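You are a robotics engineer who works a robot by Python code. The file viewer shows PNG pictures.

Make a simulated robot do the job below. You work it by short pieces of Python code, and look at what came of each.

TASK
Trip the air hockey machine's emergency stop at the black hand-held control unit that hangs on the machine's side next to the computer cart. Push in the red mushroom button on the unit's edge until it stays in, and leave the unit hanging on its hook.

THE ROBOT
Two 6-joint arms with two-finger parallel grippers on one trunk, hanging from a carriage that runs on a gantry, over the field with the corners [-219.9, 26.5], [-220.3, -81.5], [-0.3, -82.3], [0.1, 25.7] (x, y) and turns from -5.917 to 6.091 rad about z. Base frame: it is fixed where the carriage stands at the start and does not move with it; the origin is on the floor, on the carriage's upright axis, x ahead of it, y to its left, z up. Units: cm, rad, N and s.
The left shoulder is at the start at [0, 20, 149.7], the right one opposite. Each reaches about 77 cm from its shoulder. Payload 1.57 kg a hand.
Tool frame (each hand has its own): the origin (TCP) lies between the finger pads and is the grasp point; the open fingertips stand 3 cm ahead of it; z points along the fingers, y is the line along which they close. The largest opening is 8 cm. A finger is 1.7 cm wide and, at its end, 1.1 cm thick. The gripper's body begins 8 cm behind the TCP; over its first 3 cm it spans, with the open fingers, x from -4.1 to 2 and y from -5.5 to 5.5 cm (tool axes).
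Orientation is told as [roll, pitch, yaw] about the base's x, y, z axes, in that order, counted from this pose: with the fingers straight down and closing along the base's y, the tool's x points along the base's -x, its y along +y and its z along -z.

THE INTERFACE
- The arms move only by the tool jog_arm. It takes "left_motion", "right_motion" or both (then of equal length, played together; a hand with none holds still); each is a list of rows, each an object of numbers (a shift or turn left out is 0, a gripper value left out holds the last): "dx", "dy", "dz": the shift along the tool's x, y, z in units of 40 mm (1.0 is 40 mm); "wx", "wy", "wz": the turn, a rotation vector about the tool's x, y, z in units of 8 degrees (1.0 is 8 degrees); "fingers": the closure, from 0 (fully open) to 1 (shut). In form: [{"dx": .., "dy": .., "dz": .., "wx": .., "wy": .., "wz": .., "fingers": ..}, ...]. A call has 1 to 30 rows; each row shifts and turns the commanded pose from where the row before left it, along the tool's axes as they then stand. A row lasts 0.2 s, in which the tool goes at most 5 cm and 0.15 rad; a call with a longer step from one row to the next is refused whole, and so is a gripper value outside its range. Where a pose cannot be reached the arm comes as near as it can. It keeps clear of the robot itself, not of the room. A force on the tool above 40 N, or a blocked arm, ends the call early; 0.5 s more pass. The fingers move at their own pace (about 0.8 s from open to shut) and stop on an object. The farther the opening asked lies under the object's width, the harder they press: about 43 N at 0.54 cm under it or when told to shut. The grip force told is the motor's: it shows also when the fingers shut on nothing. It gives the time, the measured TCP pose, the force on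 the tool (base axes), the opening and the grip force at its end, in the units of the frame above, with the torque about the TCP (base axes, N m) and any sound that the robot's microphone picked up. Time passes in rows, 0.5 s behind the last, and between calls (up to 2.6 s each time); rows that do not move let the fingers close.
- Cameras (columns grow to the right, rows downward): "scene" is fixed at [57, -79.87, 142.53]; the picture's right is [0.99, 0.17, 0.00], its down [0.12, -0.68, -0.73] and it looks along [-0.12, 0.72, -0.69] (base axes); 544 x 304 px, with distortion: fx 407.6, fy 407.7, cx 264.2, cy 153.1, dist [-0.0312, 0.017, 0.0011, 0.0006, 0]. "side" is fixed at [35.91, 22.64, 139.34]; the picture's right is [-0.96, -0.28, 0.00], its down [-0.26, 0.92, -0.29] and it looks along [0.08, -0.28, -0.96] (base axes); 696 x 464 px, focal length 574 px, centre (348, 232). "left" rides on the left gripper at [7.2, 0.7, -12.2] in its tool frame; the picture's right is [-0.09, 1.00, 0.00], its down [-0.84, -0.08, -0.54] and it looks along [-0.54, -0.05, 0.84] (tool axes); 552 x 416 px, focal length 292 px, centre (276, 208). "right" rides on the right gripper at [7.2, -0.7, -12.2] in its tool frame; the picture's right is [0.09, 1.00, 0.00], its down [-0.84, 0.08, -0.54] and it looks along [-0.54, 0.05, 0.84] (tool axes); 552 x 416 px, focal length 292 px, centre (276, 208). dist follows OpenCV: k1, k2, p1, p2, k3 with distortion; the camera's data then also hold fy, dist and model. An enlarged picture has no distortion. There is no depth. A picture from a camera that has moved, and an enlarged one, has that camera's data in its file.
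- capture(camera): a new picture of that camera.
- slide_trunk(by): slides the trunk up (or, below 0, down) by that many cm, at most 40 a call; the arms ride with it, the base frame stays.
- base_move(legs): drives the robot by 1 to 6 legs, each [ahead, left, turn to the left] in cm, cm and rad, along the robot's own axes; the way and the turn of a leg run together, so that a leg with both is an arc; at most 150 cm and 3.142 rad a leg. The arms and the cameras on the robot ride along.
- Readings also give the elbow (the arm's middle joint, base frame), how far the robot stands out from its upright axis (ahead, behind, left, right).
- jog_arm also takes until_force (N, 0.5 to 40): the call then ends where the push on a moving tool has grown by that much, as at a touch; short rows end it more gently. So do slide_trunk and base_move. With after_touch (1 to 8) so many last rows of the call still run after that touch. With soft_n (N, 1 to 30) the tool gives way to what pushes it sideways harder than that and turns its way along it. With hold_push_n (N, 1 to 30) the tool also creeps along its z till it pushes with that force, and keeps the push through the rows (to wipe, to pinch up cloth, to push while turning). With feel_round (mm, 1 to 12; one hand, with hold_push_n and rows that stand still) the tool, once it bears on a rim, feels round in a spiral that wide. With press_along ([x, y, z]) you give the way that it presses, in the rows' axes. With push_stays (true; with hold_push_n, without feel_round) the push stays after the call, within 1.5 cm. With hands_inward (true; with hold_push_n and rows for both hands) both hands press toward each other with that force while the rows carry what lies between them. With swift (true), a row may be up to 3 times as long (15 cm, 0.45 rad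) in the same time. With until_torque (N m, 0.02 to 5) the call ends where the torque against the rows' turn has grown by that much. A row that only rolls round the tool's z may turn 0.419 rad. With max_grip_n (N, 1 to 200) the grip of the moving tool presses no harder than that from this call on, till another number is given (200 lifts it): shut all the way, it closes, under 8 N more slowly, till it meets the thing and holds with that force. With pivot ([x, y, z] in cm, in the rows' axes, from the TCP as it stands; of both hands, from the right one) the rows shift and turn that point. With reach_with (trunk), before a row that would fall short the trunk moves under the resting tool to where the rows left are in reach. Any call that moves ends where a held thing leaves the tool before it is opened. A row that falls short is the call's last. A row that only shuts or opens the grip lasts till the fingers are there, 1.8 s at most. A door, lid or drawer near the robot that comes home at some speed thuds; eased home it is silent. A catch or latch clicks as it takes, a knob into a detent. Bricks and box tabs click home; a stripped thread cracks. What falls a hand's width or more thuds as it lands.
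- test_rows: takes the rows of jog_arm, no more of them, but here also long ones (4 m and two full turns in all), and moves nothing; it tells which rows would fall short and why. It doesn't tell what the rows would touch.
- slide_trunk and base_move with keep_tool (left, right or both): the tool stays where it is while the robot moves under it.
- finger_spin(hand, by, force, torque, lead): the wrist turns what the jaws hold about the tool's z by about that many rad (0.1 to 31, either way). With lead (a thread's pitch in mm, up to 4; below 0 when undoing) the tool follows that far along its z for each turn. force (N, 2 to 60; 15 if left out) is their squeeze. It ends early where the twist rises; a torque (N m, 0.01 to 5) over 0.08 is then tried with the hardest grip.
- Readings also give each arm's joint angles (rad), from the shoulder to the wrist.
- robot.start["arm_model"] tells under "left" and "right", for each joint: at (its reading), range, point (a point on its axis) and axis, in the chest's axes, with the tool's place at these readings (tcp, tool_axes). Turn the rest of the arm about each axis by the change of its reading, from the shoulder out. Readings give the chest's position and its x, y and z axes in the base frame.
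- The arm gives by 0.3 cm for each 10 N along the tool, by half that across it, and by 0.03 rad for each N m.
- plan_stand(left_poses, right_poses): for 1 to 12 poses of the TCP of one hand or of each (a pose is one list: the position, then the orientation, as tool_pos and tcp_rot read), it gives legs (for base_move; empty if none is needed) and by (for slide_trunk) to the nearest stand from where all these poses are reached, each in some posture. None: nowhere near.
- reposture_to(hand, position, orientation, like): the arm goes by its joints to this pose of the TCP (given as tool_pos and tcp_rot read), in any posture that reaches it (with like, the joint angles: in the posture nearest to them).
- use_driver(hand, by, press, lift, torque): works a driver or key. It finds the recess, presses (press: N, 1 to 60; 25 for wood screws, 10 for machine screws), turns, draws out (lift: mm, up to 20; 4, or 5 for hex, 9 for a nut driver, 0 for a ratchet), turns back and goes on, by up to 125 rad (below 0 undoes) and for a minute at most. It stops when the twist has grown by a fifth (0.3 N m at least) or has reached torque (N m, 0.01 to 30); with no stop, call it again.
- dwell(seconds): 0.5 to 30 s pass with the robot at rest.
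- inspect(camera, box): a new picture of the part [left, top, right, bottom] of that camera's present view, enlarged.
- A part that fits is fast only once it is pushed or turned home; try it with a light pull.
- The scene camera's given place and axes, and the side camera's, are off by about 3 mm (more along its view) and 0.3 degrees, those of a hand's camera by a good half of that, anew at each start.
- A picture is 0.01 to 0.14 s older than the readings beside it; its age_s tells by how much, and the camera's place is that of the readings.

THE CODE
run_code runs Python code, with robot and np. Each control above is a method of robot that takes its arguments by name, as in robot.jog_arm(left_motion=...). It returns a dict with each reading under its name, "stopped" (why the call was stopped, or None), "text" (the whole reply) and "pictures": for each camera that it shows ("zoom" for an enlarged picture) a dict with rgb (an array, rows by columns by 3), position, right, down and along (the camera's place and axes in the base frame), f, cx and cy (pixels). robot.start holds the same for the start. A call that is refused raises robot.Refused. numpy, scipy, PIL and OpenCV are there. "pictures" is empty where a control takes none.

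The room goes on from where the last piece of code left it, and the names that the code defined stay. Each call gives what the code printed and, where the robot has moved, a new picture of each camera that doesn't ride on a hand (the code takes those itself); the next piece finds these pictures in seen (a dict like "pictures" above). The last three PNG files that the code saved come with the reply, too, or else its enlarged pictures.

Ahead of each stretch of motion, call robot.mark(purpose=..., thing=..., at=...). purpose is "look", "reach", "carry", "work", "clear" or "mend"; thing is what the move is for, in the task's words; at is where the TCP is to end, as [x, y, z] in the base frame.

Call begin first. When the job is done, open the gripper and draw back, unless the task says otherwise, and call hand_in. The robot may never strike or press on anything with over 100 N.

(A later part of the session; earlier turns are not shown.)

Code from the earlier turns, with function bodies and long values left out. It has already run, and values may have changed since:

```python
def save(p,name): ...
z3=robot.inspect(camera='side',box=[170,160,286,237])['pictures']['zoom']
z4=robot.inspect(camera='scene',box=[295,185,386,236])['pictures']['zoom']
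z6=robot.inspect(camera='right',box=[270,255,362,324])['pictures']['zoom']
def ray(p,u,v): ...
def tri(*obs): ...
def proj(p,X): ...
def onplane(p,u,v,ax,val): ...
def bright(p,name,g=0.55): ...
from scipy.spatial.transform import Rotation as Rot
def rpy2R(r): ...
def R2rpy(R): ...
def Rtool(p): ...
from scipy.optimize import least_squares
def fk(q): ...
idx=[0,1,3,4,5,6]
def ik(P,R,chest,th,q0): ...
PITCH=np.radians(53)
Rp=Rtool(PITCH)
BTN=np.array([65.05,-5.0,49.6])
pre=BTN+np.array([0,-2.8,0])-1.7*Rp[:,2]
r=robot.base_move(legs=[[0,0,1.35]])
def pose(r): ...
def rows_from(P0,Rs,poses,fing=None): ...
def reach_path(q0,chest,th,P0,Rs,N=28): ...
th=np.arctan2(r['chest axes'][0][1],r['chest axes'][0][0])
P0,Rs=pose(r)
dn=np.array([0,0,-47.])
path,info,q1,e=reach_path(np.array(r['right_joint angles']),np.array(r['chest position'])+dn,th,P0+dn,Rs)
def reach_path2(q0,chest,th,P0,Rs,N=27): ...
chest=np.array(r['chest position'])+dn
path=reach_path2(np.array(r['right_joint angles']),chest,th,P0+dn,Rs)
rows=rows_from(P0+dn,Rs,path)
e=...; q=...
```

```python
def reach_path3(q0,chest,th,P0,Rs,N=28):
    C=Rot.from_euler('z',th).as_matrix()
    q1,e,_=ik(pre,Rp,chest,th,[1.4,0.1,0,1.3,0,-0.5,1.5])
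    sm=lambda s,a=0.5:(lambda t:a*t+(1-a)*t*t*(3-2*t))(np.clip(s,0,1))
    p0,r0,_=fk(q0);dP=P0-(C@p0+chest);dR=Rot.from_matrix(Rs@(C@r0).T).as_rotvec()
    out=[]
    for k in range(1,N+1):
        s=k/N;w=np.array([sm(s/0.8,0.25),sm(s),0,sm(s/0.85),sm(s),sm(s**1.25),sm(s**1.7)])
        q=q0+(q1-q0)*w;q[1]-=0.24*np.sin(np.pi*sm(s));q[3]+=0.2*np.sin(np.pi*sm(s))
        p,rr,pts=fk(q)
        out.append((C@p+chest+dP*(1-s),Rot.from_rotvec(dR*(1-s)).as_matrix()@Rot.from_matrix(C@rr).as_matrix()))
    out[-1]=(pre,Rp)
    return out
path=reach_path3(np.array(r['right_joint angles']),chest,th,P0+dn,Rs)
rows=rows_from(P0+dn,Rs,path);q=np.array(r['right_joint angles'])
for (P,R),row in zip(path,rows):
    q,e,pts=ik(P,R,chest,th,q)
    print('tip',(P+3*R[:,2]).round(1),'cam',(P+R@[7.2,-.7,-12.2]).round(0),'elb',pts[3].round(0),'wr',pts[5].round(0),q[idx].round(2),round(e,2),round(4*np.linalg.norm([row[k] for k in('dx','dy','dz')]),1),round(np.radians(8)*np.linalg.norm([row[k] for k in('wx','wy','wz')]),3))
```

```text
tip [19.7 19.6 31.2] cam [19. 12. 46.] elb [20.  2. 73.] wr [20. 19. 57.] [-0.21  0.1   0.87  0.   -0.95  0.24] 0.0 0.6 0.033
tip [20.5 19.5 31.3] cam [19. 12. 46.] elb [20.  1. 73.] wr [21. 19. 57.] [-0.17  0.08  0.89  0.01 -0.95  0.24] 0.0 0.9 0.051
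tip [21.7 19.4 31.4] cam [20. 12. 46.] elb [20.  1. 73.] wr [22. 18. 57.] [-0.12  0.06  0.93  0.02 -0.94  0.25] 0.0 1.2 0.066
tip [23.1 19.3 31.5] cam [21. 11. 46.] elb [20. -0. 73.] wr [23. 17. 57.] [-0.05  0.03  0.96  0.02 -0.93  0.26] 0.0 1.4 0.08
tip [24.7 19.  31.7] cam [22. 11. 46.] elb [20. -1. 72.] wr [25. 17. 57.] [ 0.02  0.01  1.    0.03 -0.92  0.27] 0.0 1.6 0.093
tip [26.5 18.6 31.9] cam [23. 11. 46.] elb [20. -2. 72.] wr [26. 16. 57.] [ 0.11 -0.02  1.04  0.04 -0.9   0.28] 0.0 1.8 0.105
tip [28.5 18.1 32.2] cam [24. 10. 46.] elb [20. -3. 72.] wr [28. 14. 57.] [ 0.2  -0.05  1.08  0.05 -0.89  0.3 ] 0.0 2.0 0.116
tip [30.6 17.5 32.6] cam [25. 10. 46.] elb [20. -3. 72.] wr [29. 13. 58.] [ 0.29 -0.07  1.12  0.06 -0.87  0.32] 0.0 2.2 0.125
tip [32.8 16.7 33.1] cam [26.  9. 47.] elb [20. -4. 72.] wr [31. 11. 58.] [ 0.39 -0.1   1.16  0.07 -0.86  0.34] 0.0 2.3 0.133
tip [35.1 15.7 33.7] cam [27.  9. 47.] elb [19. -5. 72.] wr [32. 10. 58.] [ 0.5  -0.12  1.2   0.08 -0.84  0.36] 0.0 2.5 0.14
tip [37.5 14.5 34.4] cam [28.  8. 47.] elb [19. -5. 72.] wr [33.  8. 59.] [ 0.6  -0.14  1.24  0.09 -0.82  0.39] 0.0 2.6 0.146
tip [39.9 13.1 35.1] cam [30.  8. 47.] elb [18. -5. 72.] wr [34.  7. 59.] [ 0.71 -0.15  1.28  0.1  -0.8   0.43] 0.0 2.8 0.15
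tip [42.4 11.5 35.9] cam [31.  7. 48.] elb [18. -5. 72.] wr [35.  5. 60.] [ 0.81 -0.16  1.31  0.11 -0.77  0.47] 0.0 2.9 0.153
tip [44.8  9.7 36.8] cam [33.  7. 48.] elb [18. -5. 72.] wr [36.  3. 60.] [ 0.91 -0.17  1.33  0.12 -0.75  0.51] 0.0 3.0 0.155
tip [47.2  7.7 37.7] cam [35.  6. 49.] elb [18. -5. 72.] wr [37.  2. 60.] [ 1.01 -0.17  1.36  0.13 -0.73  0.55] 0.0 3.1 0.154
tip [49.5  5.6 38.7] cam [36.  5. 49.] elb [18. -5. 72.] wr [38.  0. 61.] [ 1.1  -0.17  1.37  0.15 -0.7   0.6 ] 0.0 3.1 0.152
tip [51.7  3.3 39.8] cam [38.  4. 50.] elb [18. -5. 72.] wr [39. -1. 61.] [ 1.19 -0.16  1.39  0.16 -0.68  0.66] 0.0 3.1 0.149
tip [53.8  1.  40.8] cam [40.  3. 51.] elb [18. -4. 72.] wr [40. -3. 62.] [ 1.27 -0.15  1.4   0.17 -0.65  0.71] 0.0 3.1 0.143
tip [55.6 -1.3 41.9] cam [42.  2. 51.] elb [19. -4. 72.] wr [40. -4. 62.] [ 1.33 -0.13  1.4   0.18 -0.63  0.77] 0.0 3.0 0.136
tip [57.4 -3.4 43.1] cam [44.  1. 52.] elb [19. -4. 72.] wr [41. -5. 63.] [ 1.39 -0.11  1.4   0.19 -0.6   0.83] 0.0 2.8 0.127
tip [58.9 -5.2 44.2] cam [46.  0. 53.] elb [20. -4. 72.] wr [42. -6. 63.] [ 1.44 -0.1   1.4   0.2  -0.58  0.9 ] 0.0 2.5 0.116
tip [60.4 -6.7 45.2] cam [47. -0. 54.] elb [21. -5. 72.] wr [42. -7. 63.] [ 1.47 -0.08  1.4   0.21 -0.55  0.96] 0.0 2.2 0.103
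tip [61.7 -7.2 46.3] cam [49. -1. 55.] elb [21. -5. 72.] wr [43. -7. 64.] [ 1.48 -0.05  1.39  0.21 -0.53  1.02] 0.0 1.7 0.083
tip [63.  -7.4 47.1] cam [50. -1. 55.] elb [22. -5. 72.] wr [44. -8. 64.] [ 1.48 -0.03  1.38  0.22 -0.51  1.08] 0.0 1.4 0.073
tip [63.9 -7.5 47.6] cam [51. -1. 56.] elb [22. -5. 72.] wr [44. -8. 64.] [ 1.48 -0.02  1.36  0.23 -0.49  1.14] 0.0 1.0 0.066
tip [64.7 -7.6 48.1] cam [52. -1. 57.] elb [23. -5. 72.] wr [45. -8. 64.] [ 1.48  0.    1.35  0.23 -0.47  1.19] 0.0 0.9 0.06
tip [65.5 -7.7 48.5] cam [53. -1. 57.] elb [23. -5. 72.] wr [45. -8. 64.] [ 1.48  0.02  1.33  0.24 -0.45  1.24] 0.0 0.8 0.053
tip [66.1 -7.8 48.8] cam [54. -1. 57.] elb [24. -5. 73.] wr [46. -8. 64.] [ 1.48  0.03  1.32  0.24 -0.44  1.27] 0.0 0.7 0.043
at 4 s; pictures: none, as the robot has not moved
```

```python
r=robot.slide_trunk(by=-40)
print(r['stopped'])
assert not r['stopped']
r=robot.slide_trunk(by=-7)
print(r['text'])
assert not r['stopped']
th=np.arctan2(r['chest axes'][0][1],r['chest axes'][0][0]);chest=np.array(r['chest position'])
P0,Rs=pose(r)
path=reach_path3(np.array(r['right_joint angles']),chest,th,P0,Rs,N=30)
rows=rows_from(P0,Rs,path,fing=np.clip((np.arange(30)-3)/14,0,1))
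t=robot.test_rows(right_motion=rows);print(t['text'])
```

```text
None
clock: 10.8
left_tool_pos: [-14.36, 26.72, 34.22]
left_tcp_rot: [0.0, -0.501, 1.347]
left_wrist_force: [0.4, -0.7, 0.6]
left_torque: [-0.02, 0.02, -0.02]
left_opening: 8.03
left_grasp_force: 0.0
left_joint angles: [0.0, -0.208, 0.0, 1.037, -0.002, -0.328, 0.002]
left_elbow: [-20.04, 1.21, 72.36]
right_tool_pos: [19.15, 19.77, 34.32]
right_tcp_rot: [-0.001, 0.001, 1.346]
right_wrist_force: [0.1, -0.2, 0.0]
right_torque: [0.01, -0.02, -0.02]
right_opening: 8.01
right_grasp_force: 0.1
right_joint angles: [-0.236, 0.115, 0.0, 0.848, 0.0, -0.962, 0.236]
right_elbow: [19.61, 2.17, 72.91]
trunk travel left (down, up): [-2.6, 61.0]
robot x, y, heading: [-0.01, -0.01, 1.342]
stands out: [29.2, 9.4, 26.3, 27.6]
chest position: [0.08, 0.11, 102.64]
chest axes: [[0.2232, 0.9748, 0.0002], [-0.9748, 0.2232, 0.0], [0.0, -0.0002, 1.0]]
every row is in reach
at 11 s; pictures: scene, side
```

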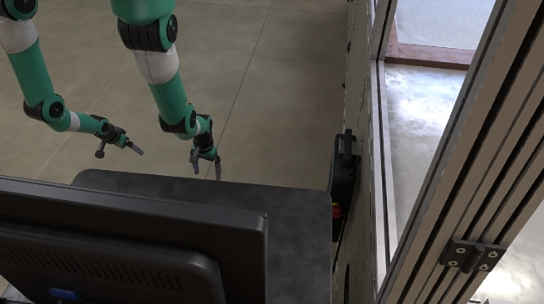

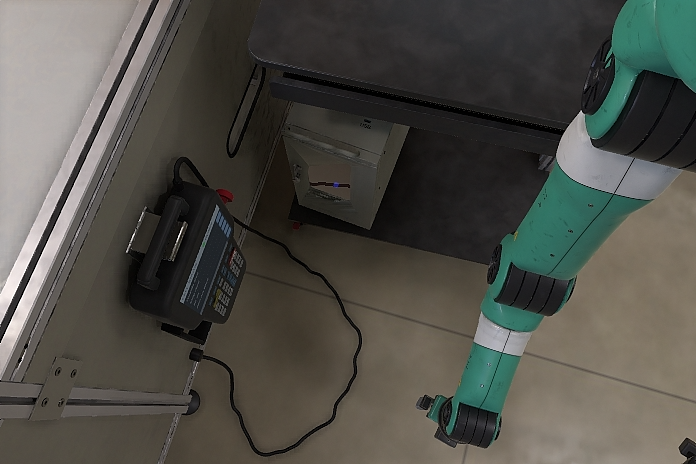

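```python
r=robot.jog_arm(right_motion=rows)
print(r['text'])
def look(tag,boxr=None):
    c=robot.capture(camera='right')['pictures']['right']; bright(c,tag+'_r.png',0.7)
    s=robot.inspect(camera='side',box=[120,150,330,310])['pictures']['zoom']; bright(s,tag+'_s.png',0.7)
    e=robot.inspect(camera='scene',box=[295,180,386,231])['pictures']['zoom']; bright(e,tag+'_e.png',0.7)
    return c,s,e
a_c,a_s,a_e=look('a')
```

```text
clock: 17.3
left_tool_pos: [-14.38, 26.71, 34.21]
left_tcp_rot: [0.0, -0.501, 1.347]
left_wrist_force: [0.8, -0.6, 0.0]
left_torque: [-0.02, -0.05, 0.01]
left_opening: 8.03
left_grasp_force: 0.1
left_joint angles: [0.0, -0.208, 0.0, 1.037, 0.0, -0.328, 0.0]
left_elbow: [-20.05, 1.65, 72.2]
right_tool_pos: [63.71, -7.88, 50.46]
right_tcp_rot: [0.921, 0.001, -1.567]
right_wrist_force: [-1.1, -0.3, 0.2]
right_torque: [0.0, 0.0, 0.02]
right_opening: 0.0
right_grasp_force: 33.2
right_joint angles: [1.478, 0.033, 0.0, 1.316, 0.255, -0.445, 1.258]
right_elbow: [23.57, -5.08, 72.71]
right joints allow a turn about the tool's z of: [1.745, -4.189]
trunk travel left (down, up): [-2.6, 61.0]
robot x, y, heading: [-0.01, -0.01, 1.342]
stands out: [29.2, 9.4, 26.3, 66.9]
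chest position: [0.07, 0.09, 102.64]
chest axes: [[0.2232, 0.9748, 0.0], [-0.9748, 0.2232, 0.0001], [0.0001, 0.0, 1.0]]
at 17 s; pictures: scene, side, a_r.png, a_s.png, a_e.png
```

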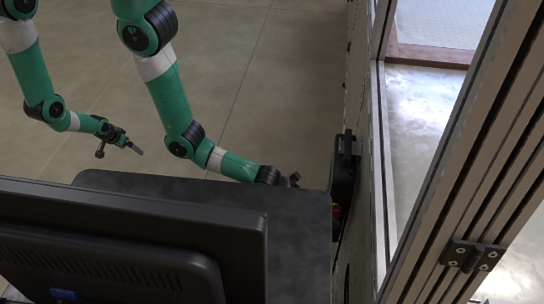

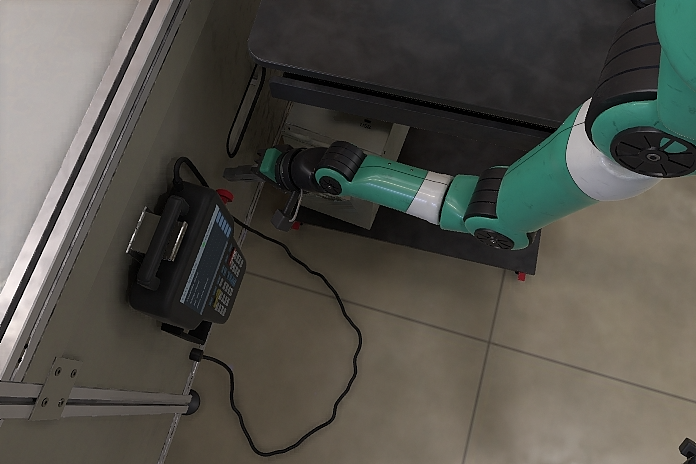

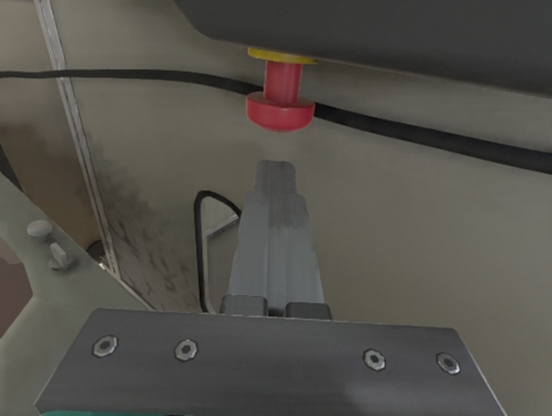

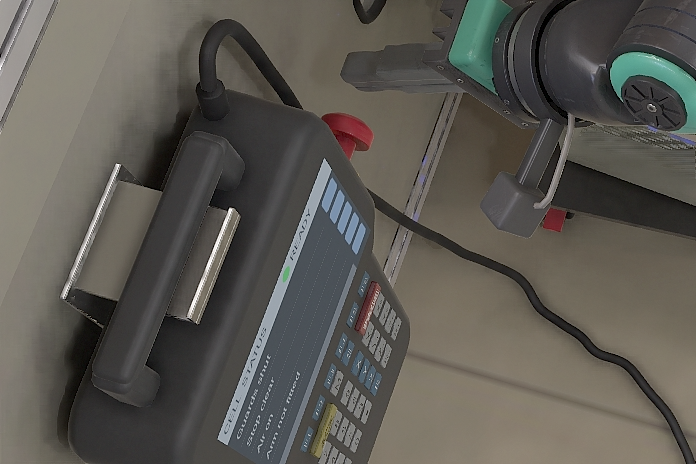

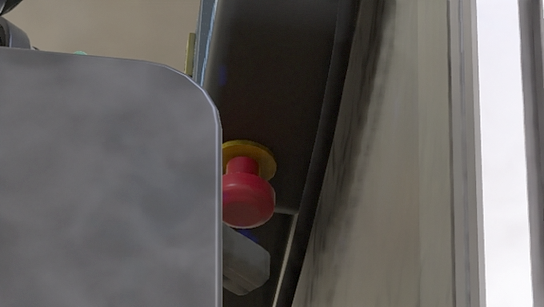

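```python
a_z=robot.inspect(camera='right',box=[180,30,380,200])['pictures']['zoom']; bright(a_z,'a_z.png',0.7)
X,res=tri((a_c,280,112),(z3,330,211),(z6,208,214),(z4,246,171))
P,R=pose(r)
print(X,res,'in tool',(R.T@(X-P)).round(2))
X2,res=tri((a_c,280,112),(z3,330,211));print(X2,res,(R.T@(X2-P)).round(2))
X3,res=tri((a_c,276,161),(a_s,343,77));print('tip',X3,res,(R.T@(X3-P)).round(2))
print(proj(a_c,P+R@[0.85,0,3]),proj(a_s,P+R@[0.85,0,3]),proj(a_e,P+R@[0.85,0,3]))
```

```text
[65.05 -4.18 49.39] [0.18, 0.05, 0.24, 0.03] in tool [ 3.69 -0.04  1.73]
[65.07 -4.24 49.16] [0.01, 0.01] [ 3.63 -0.21  1.88]
tip [66.88 -7.69 47.95] [0.01, 0.01] [ 0.18 -0.08  4.04]
[278.5 157.8] [349.3  86. ] [263.7 259.6]
at 17 s; pictures: a_z.png
```

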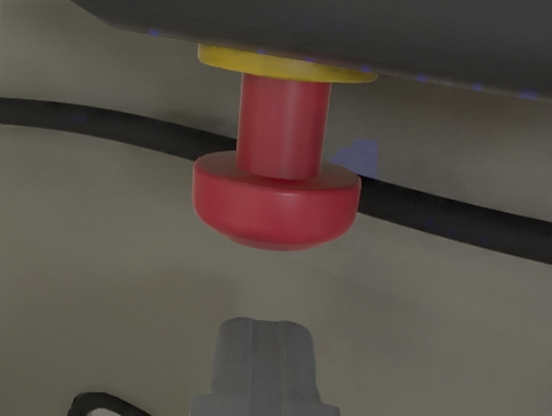

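```python
cmd=pre.copy()
def go(pts,**kw):
    global cmd
    rows=rows_from(cmd,Rp,[(np.array(p,float),Rp) for p in pts])
    out=robot.jog_arm(right_motion=rows,**kw)
    cmd=np.array(pts[-1],float) if not out['stopped'] else np.array(out['right_tool_pos'],float)
    print('\n'.join(l for l in out['text'].split('\n') if not l.startswith(('left','chest','stands','trunk','robot x'))))
    return out
robot.mark(purpose='work',thing='red mushroom button',at=[float(v) for v in pre+[0,3.6,-0.4]])
r=go([pre+[0,y,z] for y,z in((0.5,0),(1,0),(1.5,0),(1.9,0),(2.2,0),(2.5,-0.05),(2.8,-0.1),(3.1,-0.2),(3.35,-0.3),(3.6,-0.4))],until_force=18)
b_c,b_s,b_e=look('b')
```

```text
clock: 19.7
right_tool_pos: [63.73, -4.64, 50.11]
right_tcp_rot: [0.919, -0.002, -1.569]
right_wrist_force: [-0.2, -2.9, -1.4]
right_torque: [-0.05, -0.01, -0.03]
right_opening: 0.0
right_grasp_force: 33.2
right_joint angles: [1.346, 0.031, 0.0, 1.3, 0.003, -0.412, 1.566]
right_elbow: [23.76, -4.72, 72.4]
right joints allow a turn about the tool's z of: [1.396, -4.538]
at 20 s; pictures: scene, side, b_r.png, b_s.png, b_e.png
```

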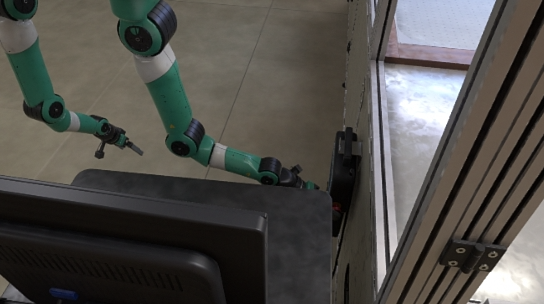

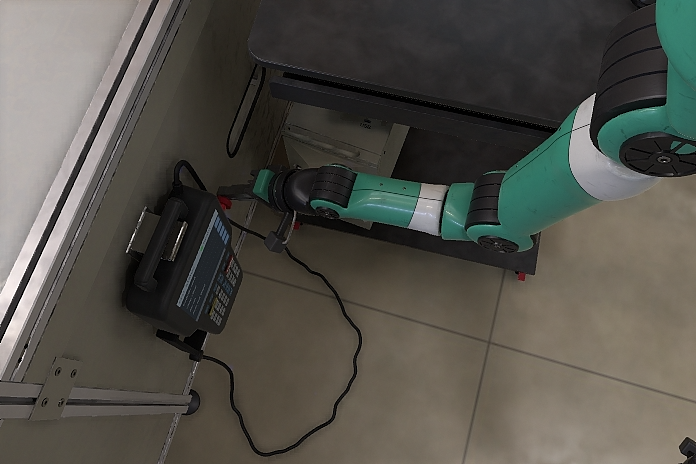

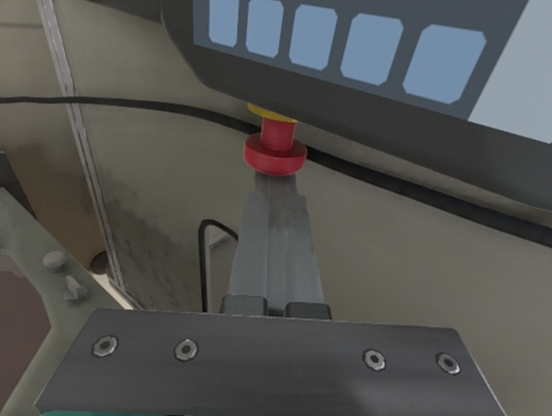

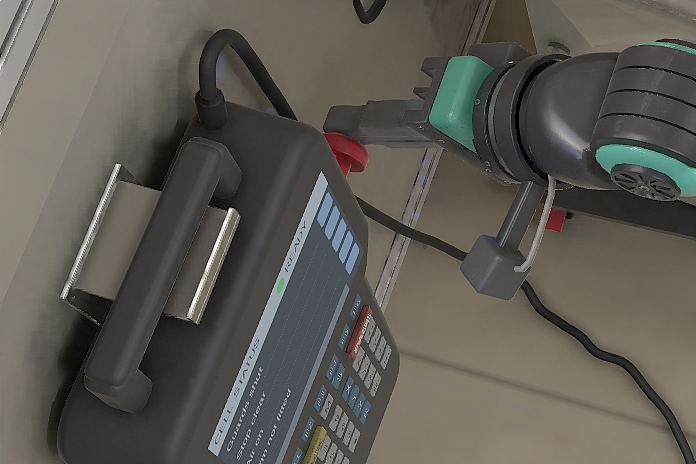

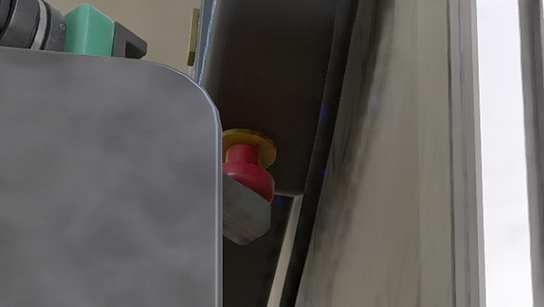

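```python
import cv2
def on_face(p,u,v,x=62.68):
    o,d=ray(p,u,v);return o+d*(x-o[0])/d[0]
def blobs(p,kind):
    a=np.asarray(p['rgb']).astype(int);R_,G_,B_=a[...,0],a[...,1],a[...,2]
    m={'red':(R_>G_*1.7+10)&(R_>45),'green':(G_>R_+35)&(G_>B_+30),'blue':(B_>R_+35)&(B_>110)&(G_>85)}[kind]
    n,l,st,c=cv2.connectedComponentsWithStats(m.astype('uint8'))
    return [(c[i].round(1).tolist(),int(st[i,4])) for i in range(1,n) if st[i,4]>40]
for nm,p in(('a_s',a_s),('b_s',b_s),('b_c',b_c),('z6',z6)):
    print(nm,{k:blobs(p,k) for k in('red','green','blue')})
```

```text
a_s {'red': [([349.7, 131.9], 1255), ([553.9, 219.6], 382), ([366.6, 306.0], 134)], 'green': [([285.7, 273.8], 66)], 'blue': [([647.7, 66.6], 1061), ([692.0, 98.7], 117), ([328.9, 194.8], 249), ([336.6, 206.4], 233), ([344.2, 217.4], 218), ([351.4, 228.0], 209), ([358.4, 238.1], 193)]}
b_s {'red': [([347.3, 152.2], 1084), ([555.4, 219.9], 317), ([358.0, 329.8], 144)], 'green': [([280.0, 285.3], 66)], 'blue': [([634.7, 153.5], 651), ([687.6, 176.2], 259), ([324.5, 209.3], 251), ([331.7, 222.4], 237), ([338.7, 234.8], 224), ([345.5, 246.6], 208), ([351.9, 258.2], 197)]}
b_c {'red': [([274.0, 149.3], 2125)], 'green': [], 'blue': [([223.4, 21.2], 1216), ([263.9, 26.4], 1779), ([312.2, 35.9], 2363), ([370.7, 47.8], 3183), ([443.0, 62.4], 4423)]}
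z6 {'red': [([400.5, 26.3], 920), ([222.5, 214.7], 5114)], 'green': [], 'blue': [([362.0, 144.6], 1280), ([370.7, 185.5], 1382), ([379.9, 228.6], 1499), ([389.7, 274.3], 1626), ([399.9, 322.5], 1776)]}
at 20 s; pictures: none, as the robot has not moved
```

```python
A_px=[(328.9,194.8),(336.6,206.4),(344.2,217.4),(351.4,228.0),(358.4,238.1),(285.7,273.8),(218,441),(366.6,306.0)]
M=np.array([on_face(a_s,*u) for u in A_px]);print(M.round(2))
PIV=np.array([66,5.7,64.1])
def projf(p,X):
    d=np.atleast_2d(X)-p['position'];z=d@p['along']
    return np.c_[p['cx']+p['f']*(d@p['right'])/z,p['cy']+p['f']*(d@p['down'])/z]
def fit(obs,x0=np.zeros(6)):
    def f(x):
        out=[]
        for p,Xs,uv,w in obs:
            W=Rot.from_rotvec(x[:3]).apply(np.atleast_2d(Xs)-PIV)+PIV+x[3:]
            out.append(w*(projf(p,W)-np.array(uv)).ravel())
        return np.concatenate(out+[[x[5]*5]])
    s=least_squares(f,x0);print('rot deg',np.degrees(s.x[:3]).round(1),'shift',s.x[3:].round(2),'rms',np.sqrt(np.mean(s.fun**2)).round(2));return s.x
CAP=np.array([65.05,-4.2,49.35])
xb=fit([(b_s,M,[(324.5,209.3),(331.7,222.4),(338.7,234.8),(345.5,246.6),(351.9,258.2),(280,285.3),(208,449),(358,329.8)],1),
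 (b_c,M[:3],[(443,62.4),(370.7,47.8),(312.2,35.9)],0.1),(b_c,CAP,[(275,155)],0.2)])
capb=Rot.from_rotvec(xb[:3]).apply(CAP-PIV)+PIV+xb[3:]
P,R=pose(r);print(capb,R.T@(capb-P), 'cmd',cmd,'meas',P)
g=robot.capture(camera='right');print(g['text'])
```

```text
[[62.68  1.45 55.79]
 [62.68  1.46 53.85]
 [62.68  1.46 51.87]
 [62.68  1.46 49.91]
 [62.68  1.46 47.94]
 [62.68  6.58 57.9 ]
 [62.68 15.62 58.64]
 [62.68  3.87 41.38]]
rot deg [ 3.1  0.1 -0.5] shift [ 0.1   0.25 -0.13] rms 0.25
[65.05138372 -3.11550081 48.69692874] [ 1.52494619 -0.31773104  1.90801185] cmd [63.69231963 -4.2        50.22308554] meas [63.73 -4.64 50.11]
taken
at 20 s; pictures: none, as the robot has not moved
```

```python
FACE=np.array([65.05,-5.0,49.4]);CT=np.array([0.8,0,1.8])
cmdR=Rp.copy()
def arc_pose(th_deg,s,tool_deg,extra=0.0):
    Rx=Rot.from_euler('x',th_deg,degrees=True)
    F=PIV+Rx.apply(FACE-PIV+[0,s+extra,0])
    R=Rot.from_euler('x',tool_deg,degrees=True).as_matrix()@Rp
    return F-R@CT,R
def go2(poses,fing=None,**kw):
    global cmd,cmdR
    rows=rows_from(cmd,cmdR,poses,fing)
    t=robot.test_rows(right_motion=rows)['text'];print(t)
    assert 'every row is in reach' in t
    out=robot.jog_arm(right_motion=rows,**kw)
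    cmd,cmdR=(poses[-1] if not out['stopped'] else pose(out))
    print('stopped:',out['stopped'])
    print('\n'.join(l for l in out['text'].split('\n') if not l.startswith(('left','chest','stands','trunk','robot x'))))
    return out
print(arc_pose(3.1,0.25,0,0.45)[0],cmd)
N=12
off=cmd-arc_pose(3.1,0.25,0,0.45)[0]
poses=[]
for k in range(1,N+1):
    u=k/N;P,R=arc_pose(3.1+u*9.9,0.25+0.2*u,13*u,0.45+0.15*u);poses.append((P+off*(1-u),R))
robot.mark(purpose='work',thing='red mushroom button',at=[float(v) for v in poses[-1][0]])
r=go2(poses,until_force=14)
c_c,c_s,c_e=look('c')
for nm,p in(('s',c_s),('c',c_c)):
    print(nm,{k:blobs(p,k) for k in('red','green','blue')})
```

```text
[63.61245608 -4.29040815 49.96398986] [63.69231963 -4.2        50.22308554]
every row is in reach
stopped: None
clock: 22.7
right_tool_pos: [63.47, -1.7, 48.5]
right_tcp_rot: [0.931, 0.224, -1.577]
right_wrist_force: [-0.9, -4.8, 1.9]
right_torque: [-0.03, -0.03, -0.08]
right_opening: 0.0
right_grasp_force: 33.0
right_joint angles: [1.346, 0.061, 0.0, 1.162, 0.433, -0.305, 1.34]
right_elbow: [24.65, -4.53, 72.53]
right joints allow a turn about the tool's z of: [1.745, -4.363]
s {'red': [([342.2, 207.8], 684), ([557.0, 224.5], 119), ([331.5, 395.8], 269)], 'green': [([269.5, 305.0], 70)], 'blue': [([654.0, 155.2], 2201), ([315.7, 241.5], 251), ([320.6, 259.6], 241), ([325.4, 277.1], 230), ([329.9, 294.0], 213), ([334.2, 310.3], 201)]}
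c {'red': [([272.9, 149.0], 2299), ([25.4, 238.2], 159)], 'green': [], 'blue': [([218.3, 22.1], 1247), ([258.4, 26.2], 1732), ([306.5, 32.8], 2307), ([365.0, 41.2], 3127), ([437.7, 51.5], 4396)]}
at 23 s; pictures: scene, side, c_r.png, c_s.png, c_e.png
```

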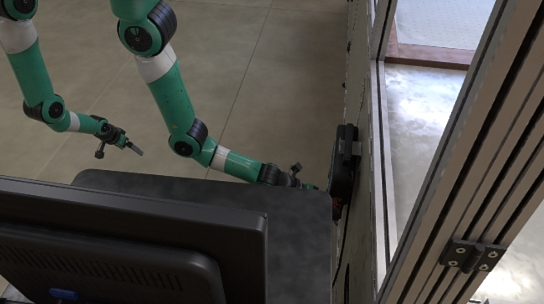

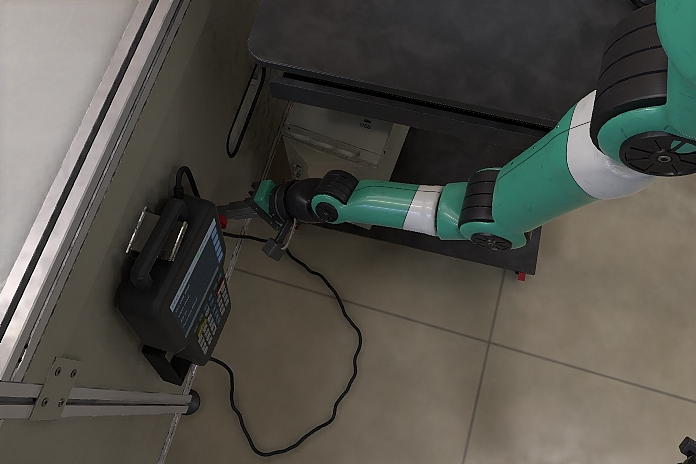

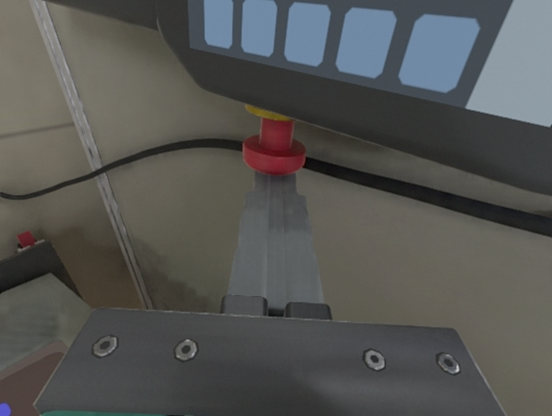

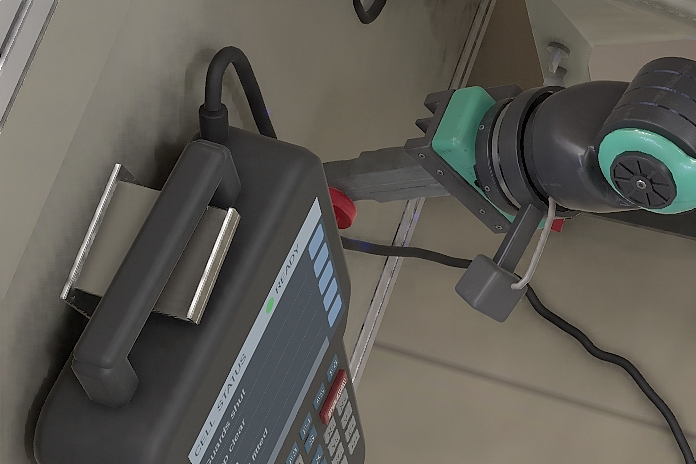

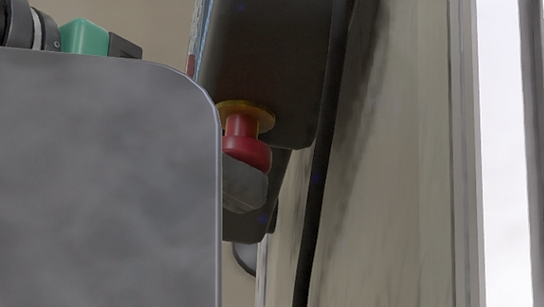

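```python
def autofit(s,c,extra=None,x0=np.zeros(6),capuv=(274,154)):
    bs=sorted([b[0] for b in blobs(s,'blue') if b[0][0]<450 and b[1]>100],key=lambda u:u[1])
    bc=sorted([b[0] for b in blobs(c,'blue') if b[1]>600],key=lambda u:-u[0])
    obs=[(s,M[:5],bs[:5],1),(c,M[:3],bc[:3],0.25)]
    if extra is not None: obs.append((s,M[6],[extra],1))
    x=fit(obs,x0)
    cap=Rot.from_rotvec(x[:3]).apply(CAP-PIV)+PIV+x[3:]
    P,R=pose(r);print('unpressed cap',cap.round(2),'in tool',(R.T@(cap-P)).round(2),'lag',(cmd-P).round(2))
    return x
xc=autofit(c_s,c_c,(187,458))
cz=robot.inspect(camera='side',box=[110,195,226,300])['pictures']['zoom']; bright(cz,'cz.png')
cz2=robot.inspect(camera='scene',box=[300,120,391,171])['pictures']['zoom']; bright(cz2,'cz2.png')
```

```text
rot deg [13.5 -0.  -1.2] shift [ 0.17  0.28 -0.3 ] rms 0.45
unpressed cap [65.06 -0.17 47.15] in tool [ 1.2  -0.39  2.26] lag [ 0.14  0.28 -0.02]
at 23 s; pictures: cz.png, cz2.png
```

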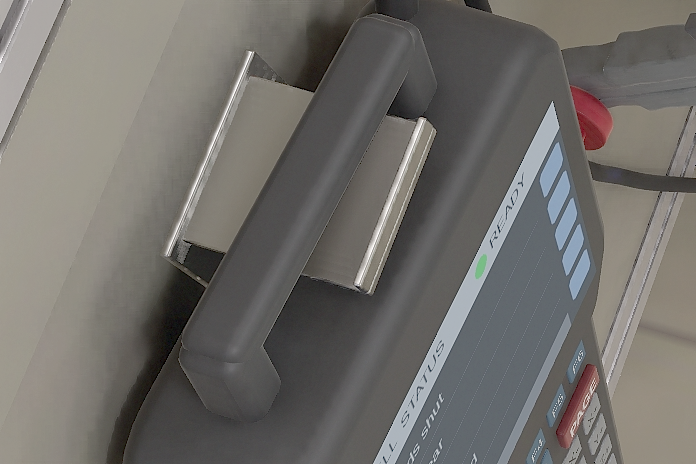

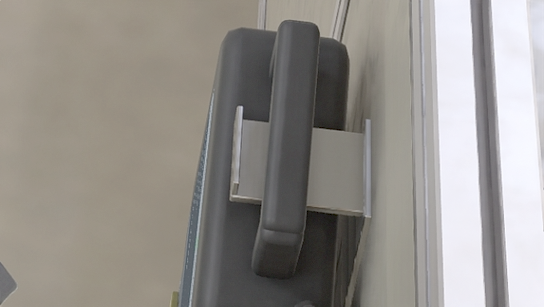

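```python
N=12
poses=[]
for k in range(1,N+1):
    u=k/N;P,R=arc_pose(13+u*7,0.45+0.3*u,13+5*u,0.6+0.3*u);poses.append((P+np.array([0.1,0,-0.3])*u,R))
robot.mark(purpose='work',thing='red mushroom button',at=[float(v) for v in poses[-1][0]])
r=go2(poses,until_force=16)
d_c,d_s,d_e=look('d')
xd=autofit(d_s,d_c,None,xc)
```

```text
every row is in reach
stopped: None
clock: 25.5
right_tool_pos: [63.72, 0.71, 47.64]
right_tcp_rot: [0.922, 0.312, -1.579]
right_wrist_force: [-1.2, -6.6, 0.3]
right_torque: [0.01, 0.0, -0.06]
right_opening: 0.0
right_grasp_force: 33.0
right_joint angles: [1.295, 0.089, 0.0, 1.082, 0.572, -0.257, 1.302]
right_elbow: [25.33, -4.11, 72.65]
right joints allow a turn about the tool's z of: [1.745, -4.189]
heard: click
rot deg [19.  -4.4 24.8] shift [-1.97  1.24  0.  ] rms 0.22
unpressed cap [67.4   2.98 47.09] in tool [2.02 1.23 3.66] lag [-0.01  0.42  0.03]
at 25 s; pictures: scene, side, d_r.png, d_s.png, d_e.png
```

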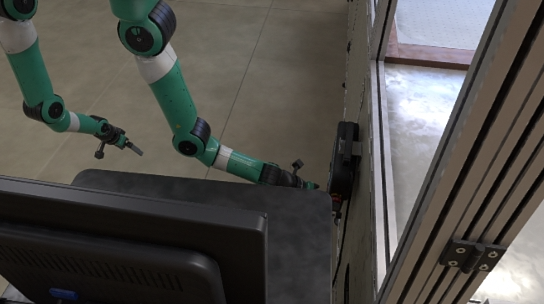

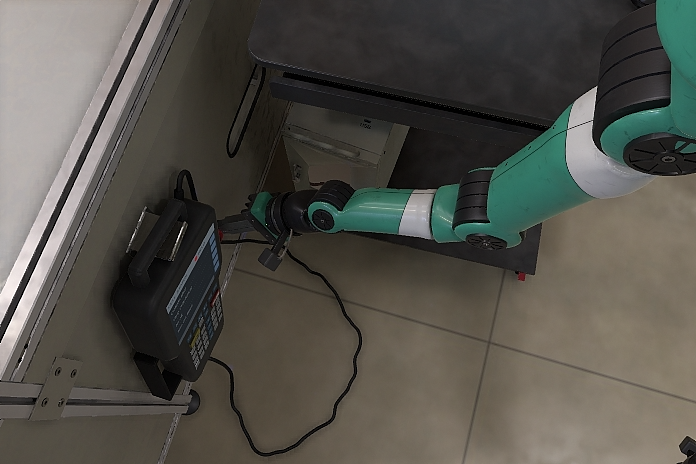

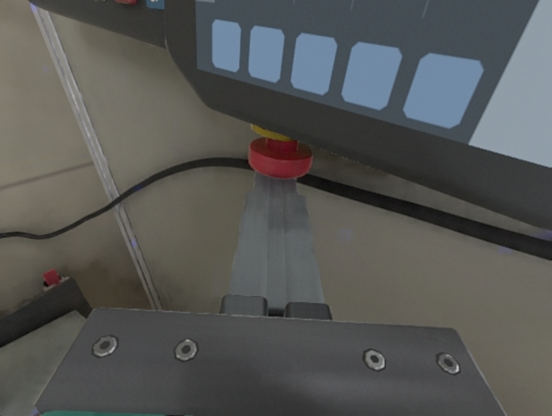

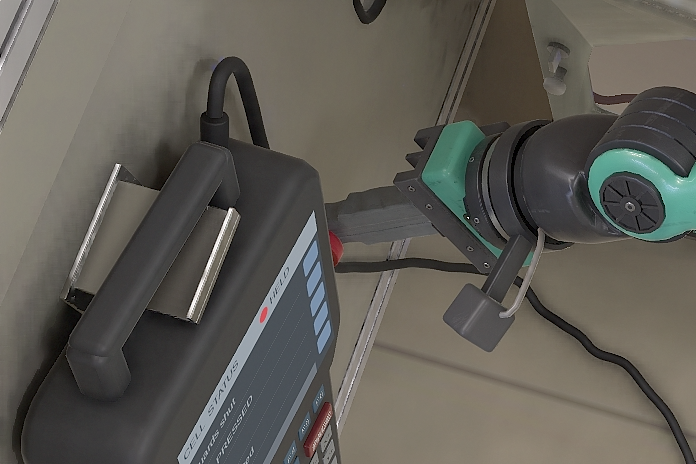

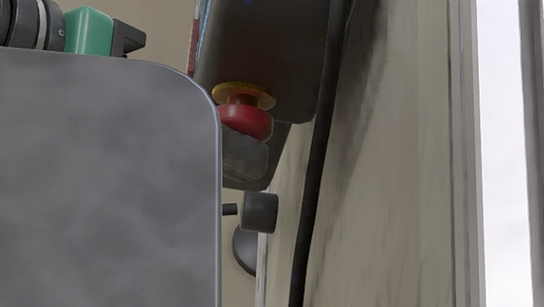

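```python
N=18
P0_,_=arc_pose(18,1.3,18,0.45);off=cmd-P0_;print(off)
poses=[]
for k in range(1,N+1):
    u=k/N;P,R=arc_pose(18*(1-u),1.3-0.3*u,18*(1-u),0.45*(1-u));poses.append((P+off*(1-u)+np.array([0.1,0,-0.2])*u,R))
Pe=poses[-1][0]
for d in([0,-0.3,0],[0,-0.7,0],[-0.3,-1.3,0.1],[-1.0,-1.9,0.4]): poses.append((Pe+d,Rp))
robot.mark(purpose='clear',thing='red mushroom button',at=[float(v) for v in poses[-1][0]])
r=go2(poses)
e_c,e_s,e_e=look('e')
```

```text
[ 0.1         0.49288389 -0.46253093]
every row is in reach
stopped: None
clock: 30.4
right_tool_pos: [62.71, -6.57, 50.57]
right_tcp_rot: [0.922, 0.0, -1.568]
right_wrist_force: [-0.2, -0.3, -0.2]
right_torque: [0.0, -0.02, 0.03]
right_opening: 0.0
right_grasp_force: 33.1
right_joint angles: [1.436, -0.005, 0.0, 1.368, 0.178, -0.449, 1.354]
right_elbow: [22.55, -4.53, 72.28]
right joints allow a turn about the tool's z of: [1.571, -4.363]
at 30 s; pictures: scene, side, e_r.png, e_s.png, e_e.png
```

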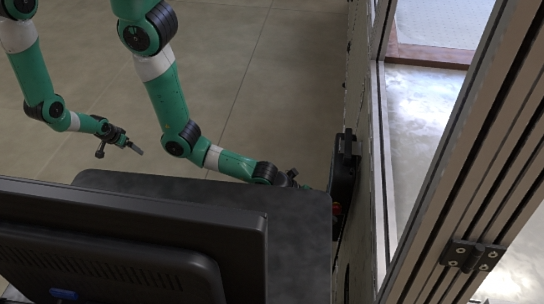

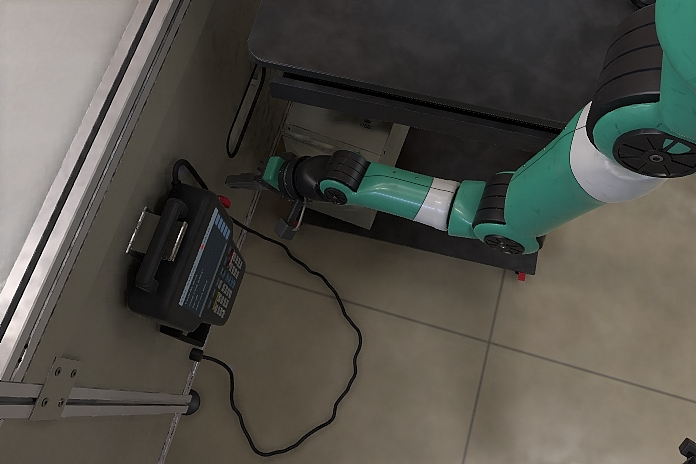

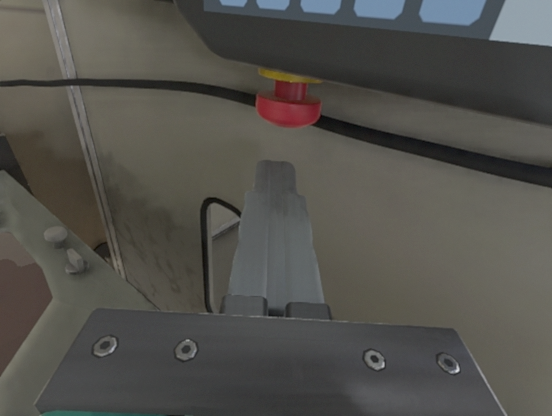

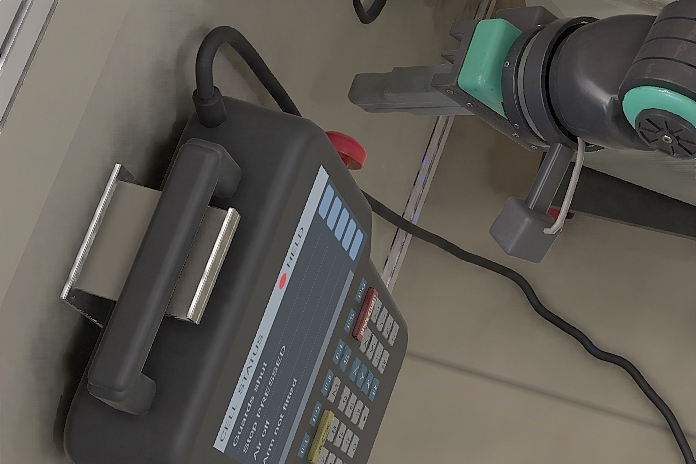

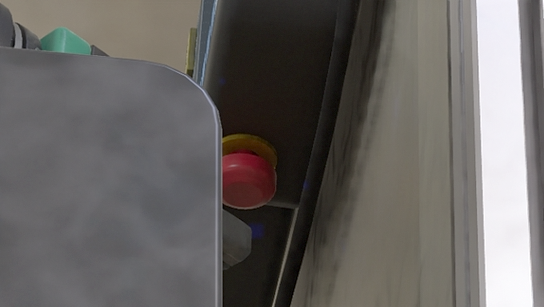

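```python
N=9
sm=lambda t:0.4*t+0.6*t*t*(3-2*t)
poses=[(cmd+np.array([-16,0,2.0])*sm(k/N),Rp) for k in range(1,N+1)]
robot.mark(purpose='clear',thing='control unit',at=[float(v) for v in poses[-1][0]])
r=go2(poses,fing=[1,1,1,1,0.7,0.4,0.1,0,0])
f_c,f_s,f_e=look('f')
bs=sorted([b[0] for b in blobs(f_s,'blue') if b[0][0]<450 and b[1]>100],key=lambda u:u[1])
print((np.array([on_face(f_s,*u) for u in bs[:5]])-M[:5]).round(2))
```

```text
every row is in reach
stopped: None
clock: 32.7
right_tool_pos: [46.83, -6.64, 52.58]
right_tcp_rot: [0.923, 0.003, -1.572]
right_wrist_force: [-0.7, -0.2, 0.2]
right_torque: [0.01, -0.01, -0.02]
right_opening: 8.01
right_grasp_force: 0.1
right_joint angles: [1.58, -0.529, 0.0, 1.866, 0.429, -0.464, 1.042]
right_elbow: [7.42, -1.62, 74.63]
right joints allow a turn about the tool's z of: [1.92, -4.014]
[[0.   0.42 0.1 ]
 [0.   0.41 0.09]
 [0.   0.42 0.09]
 [0.   0.42 0.08]
 [0.   0.42 0.1 ]]
at 33 s; pictures: scene, side, f_r.png, f_s.png, f_e.png
```

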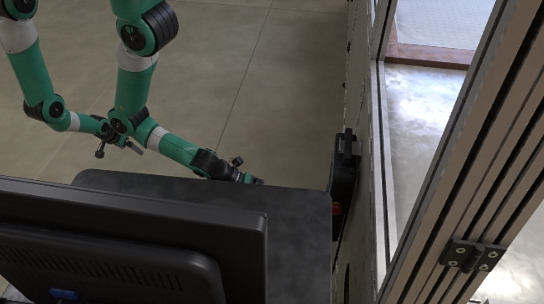

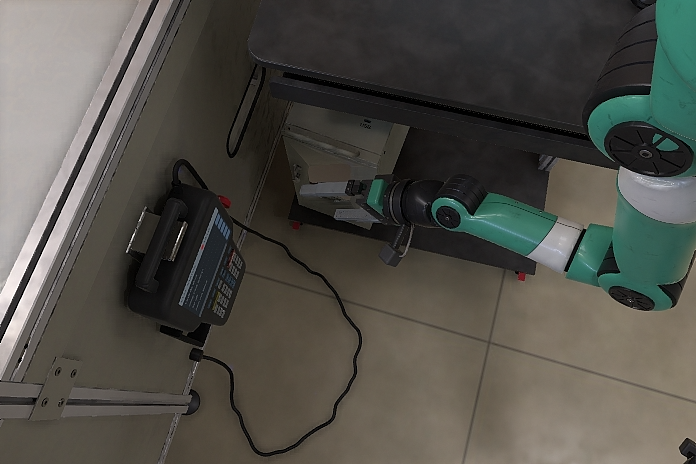

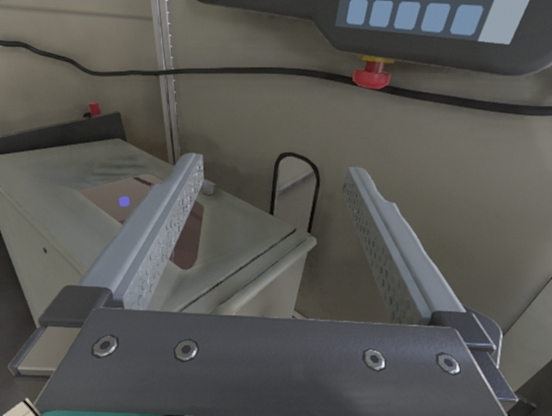

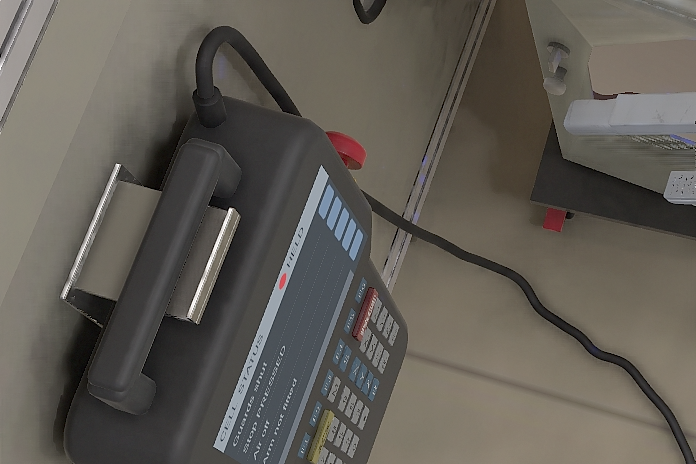

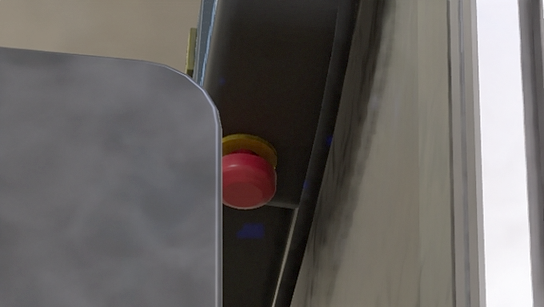

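Request:
hand_in()

```text
Handed in.
```

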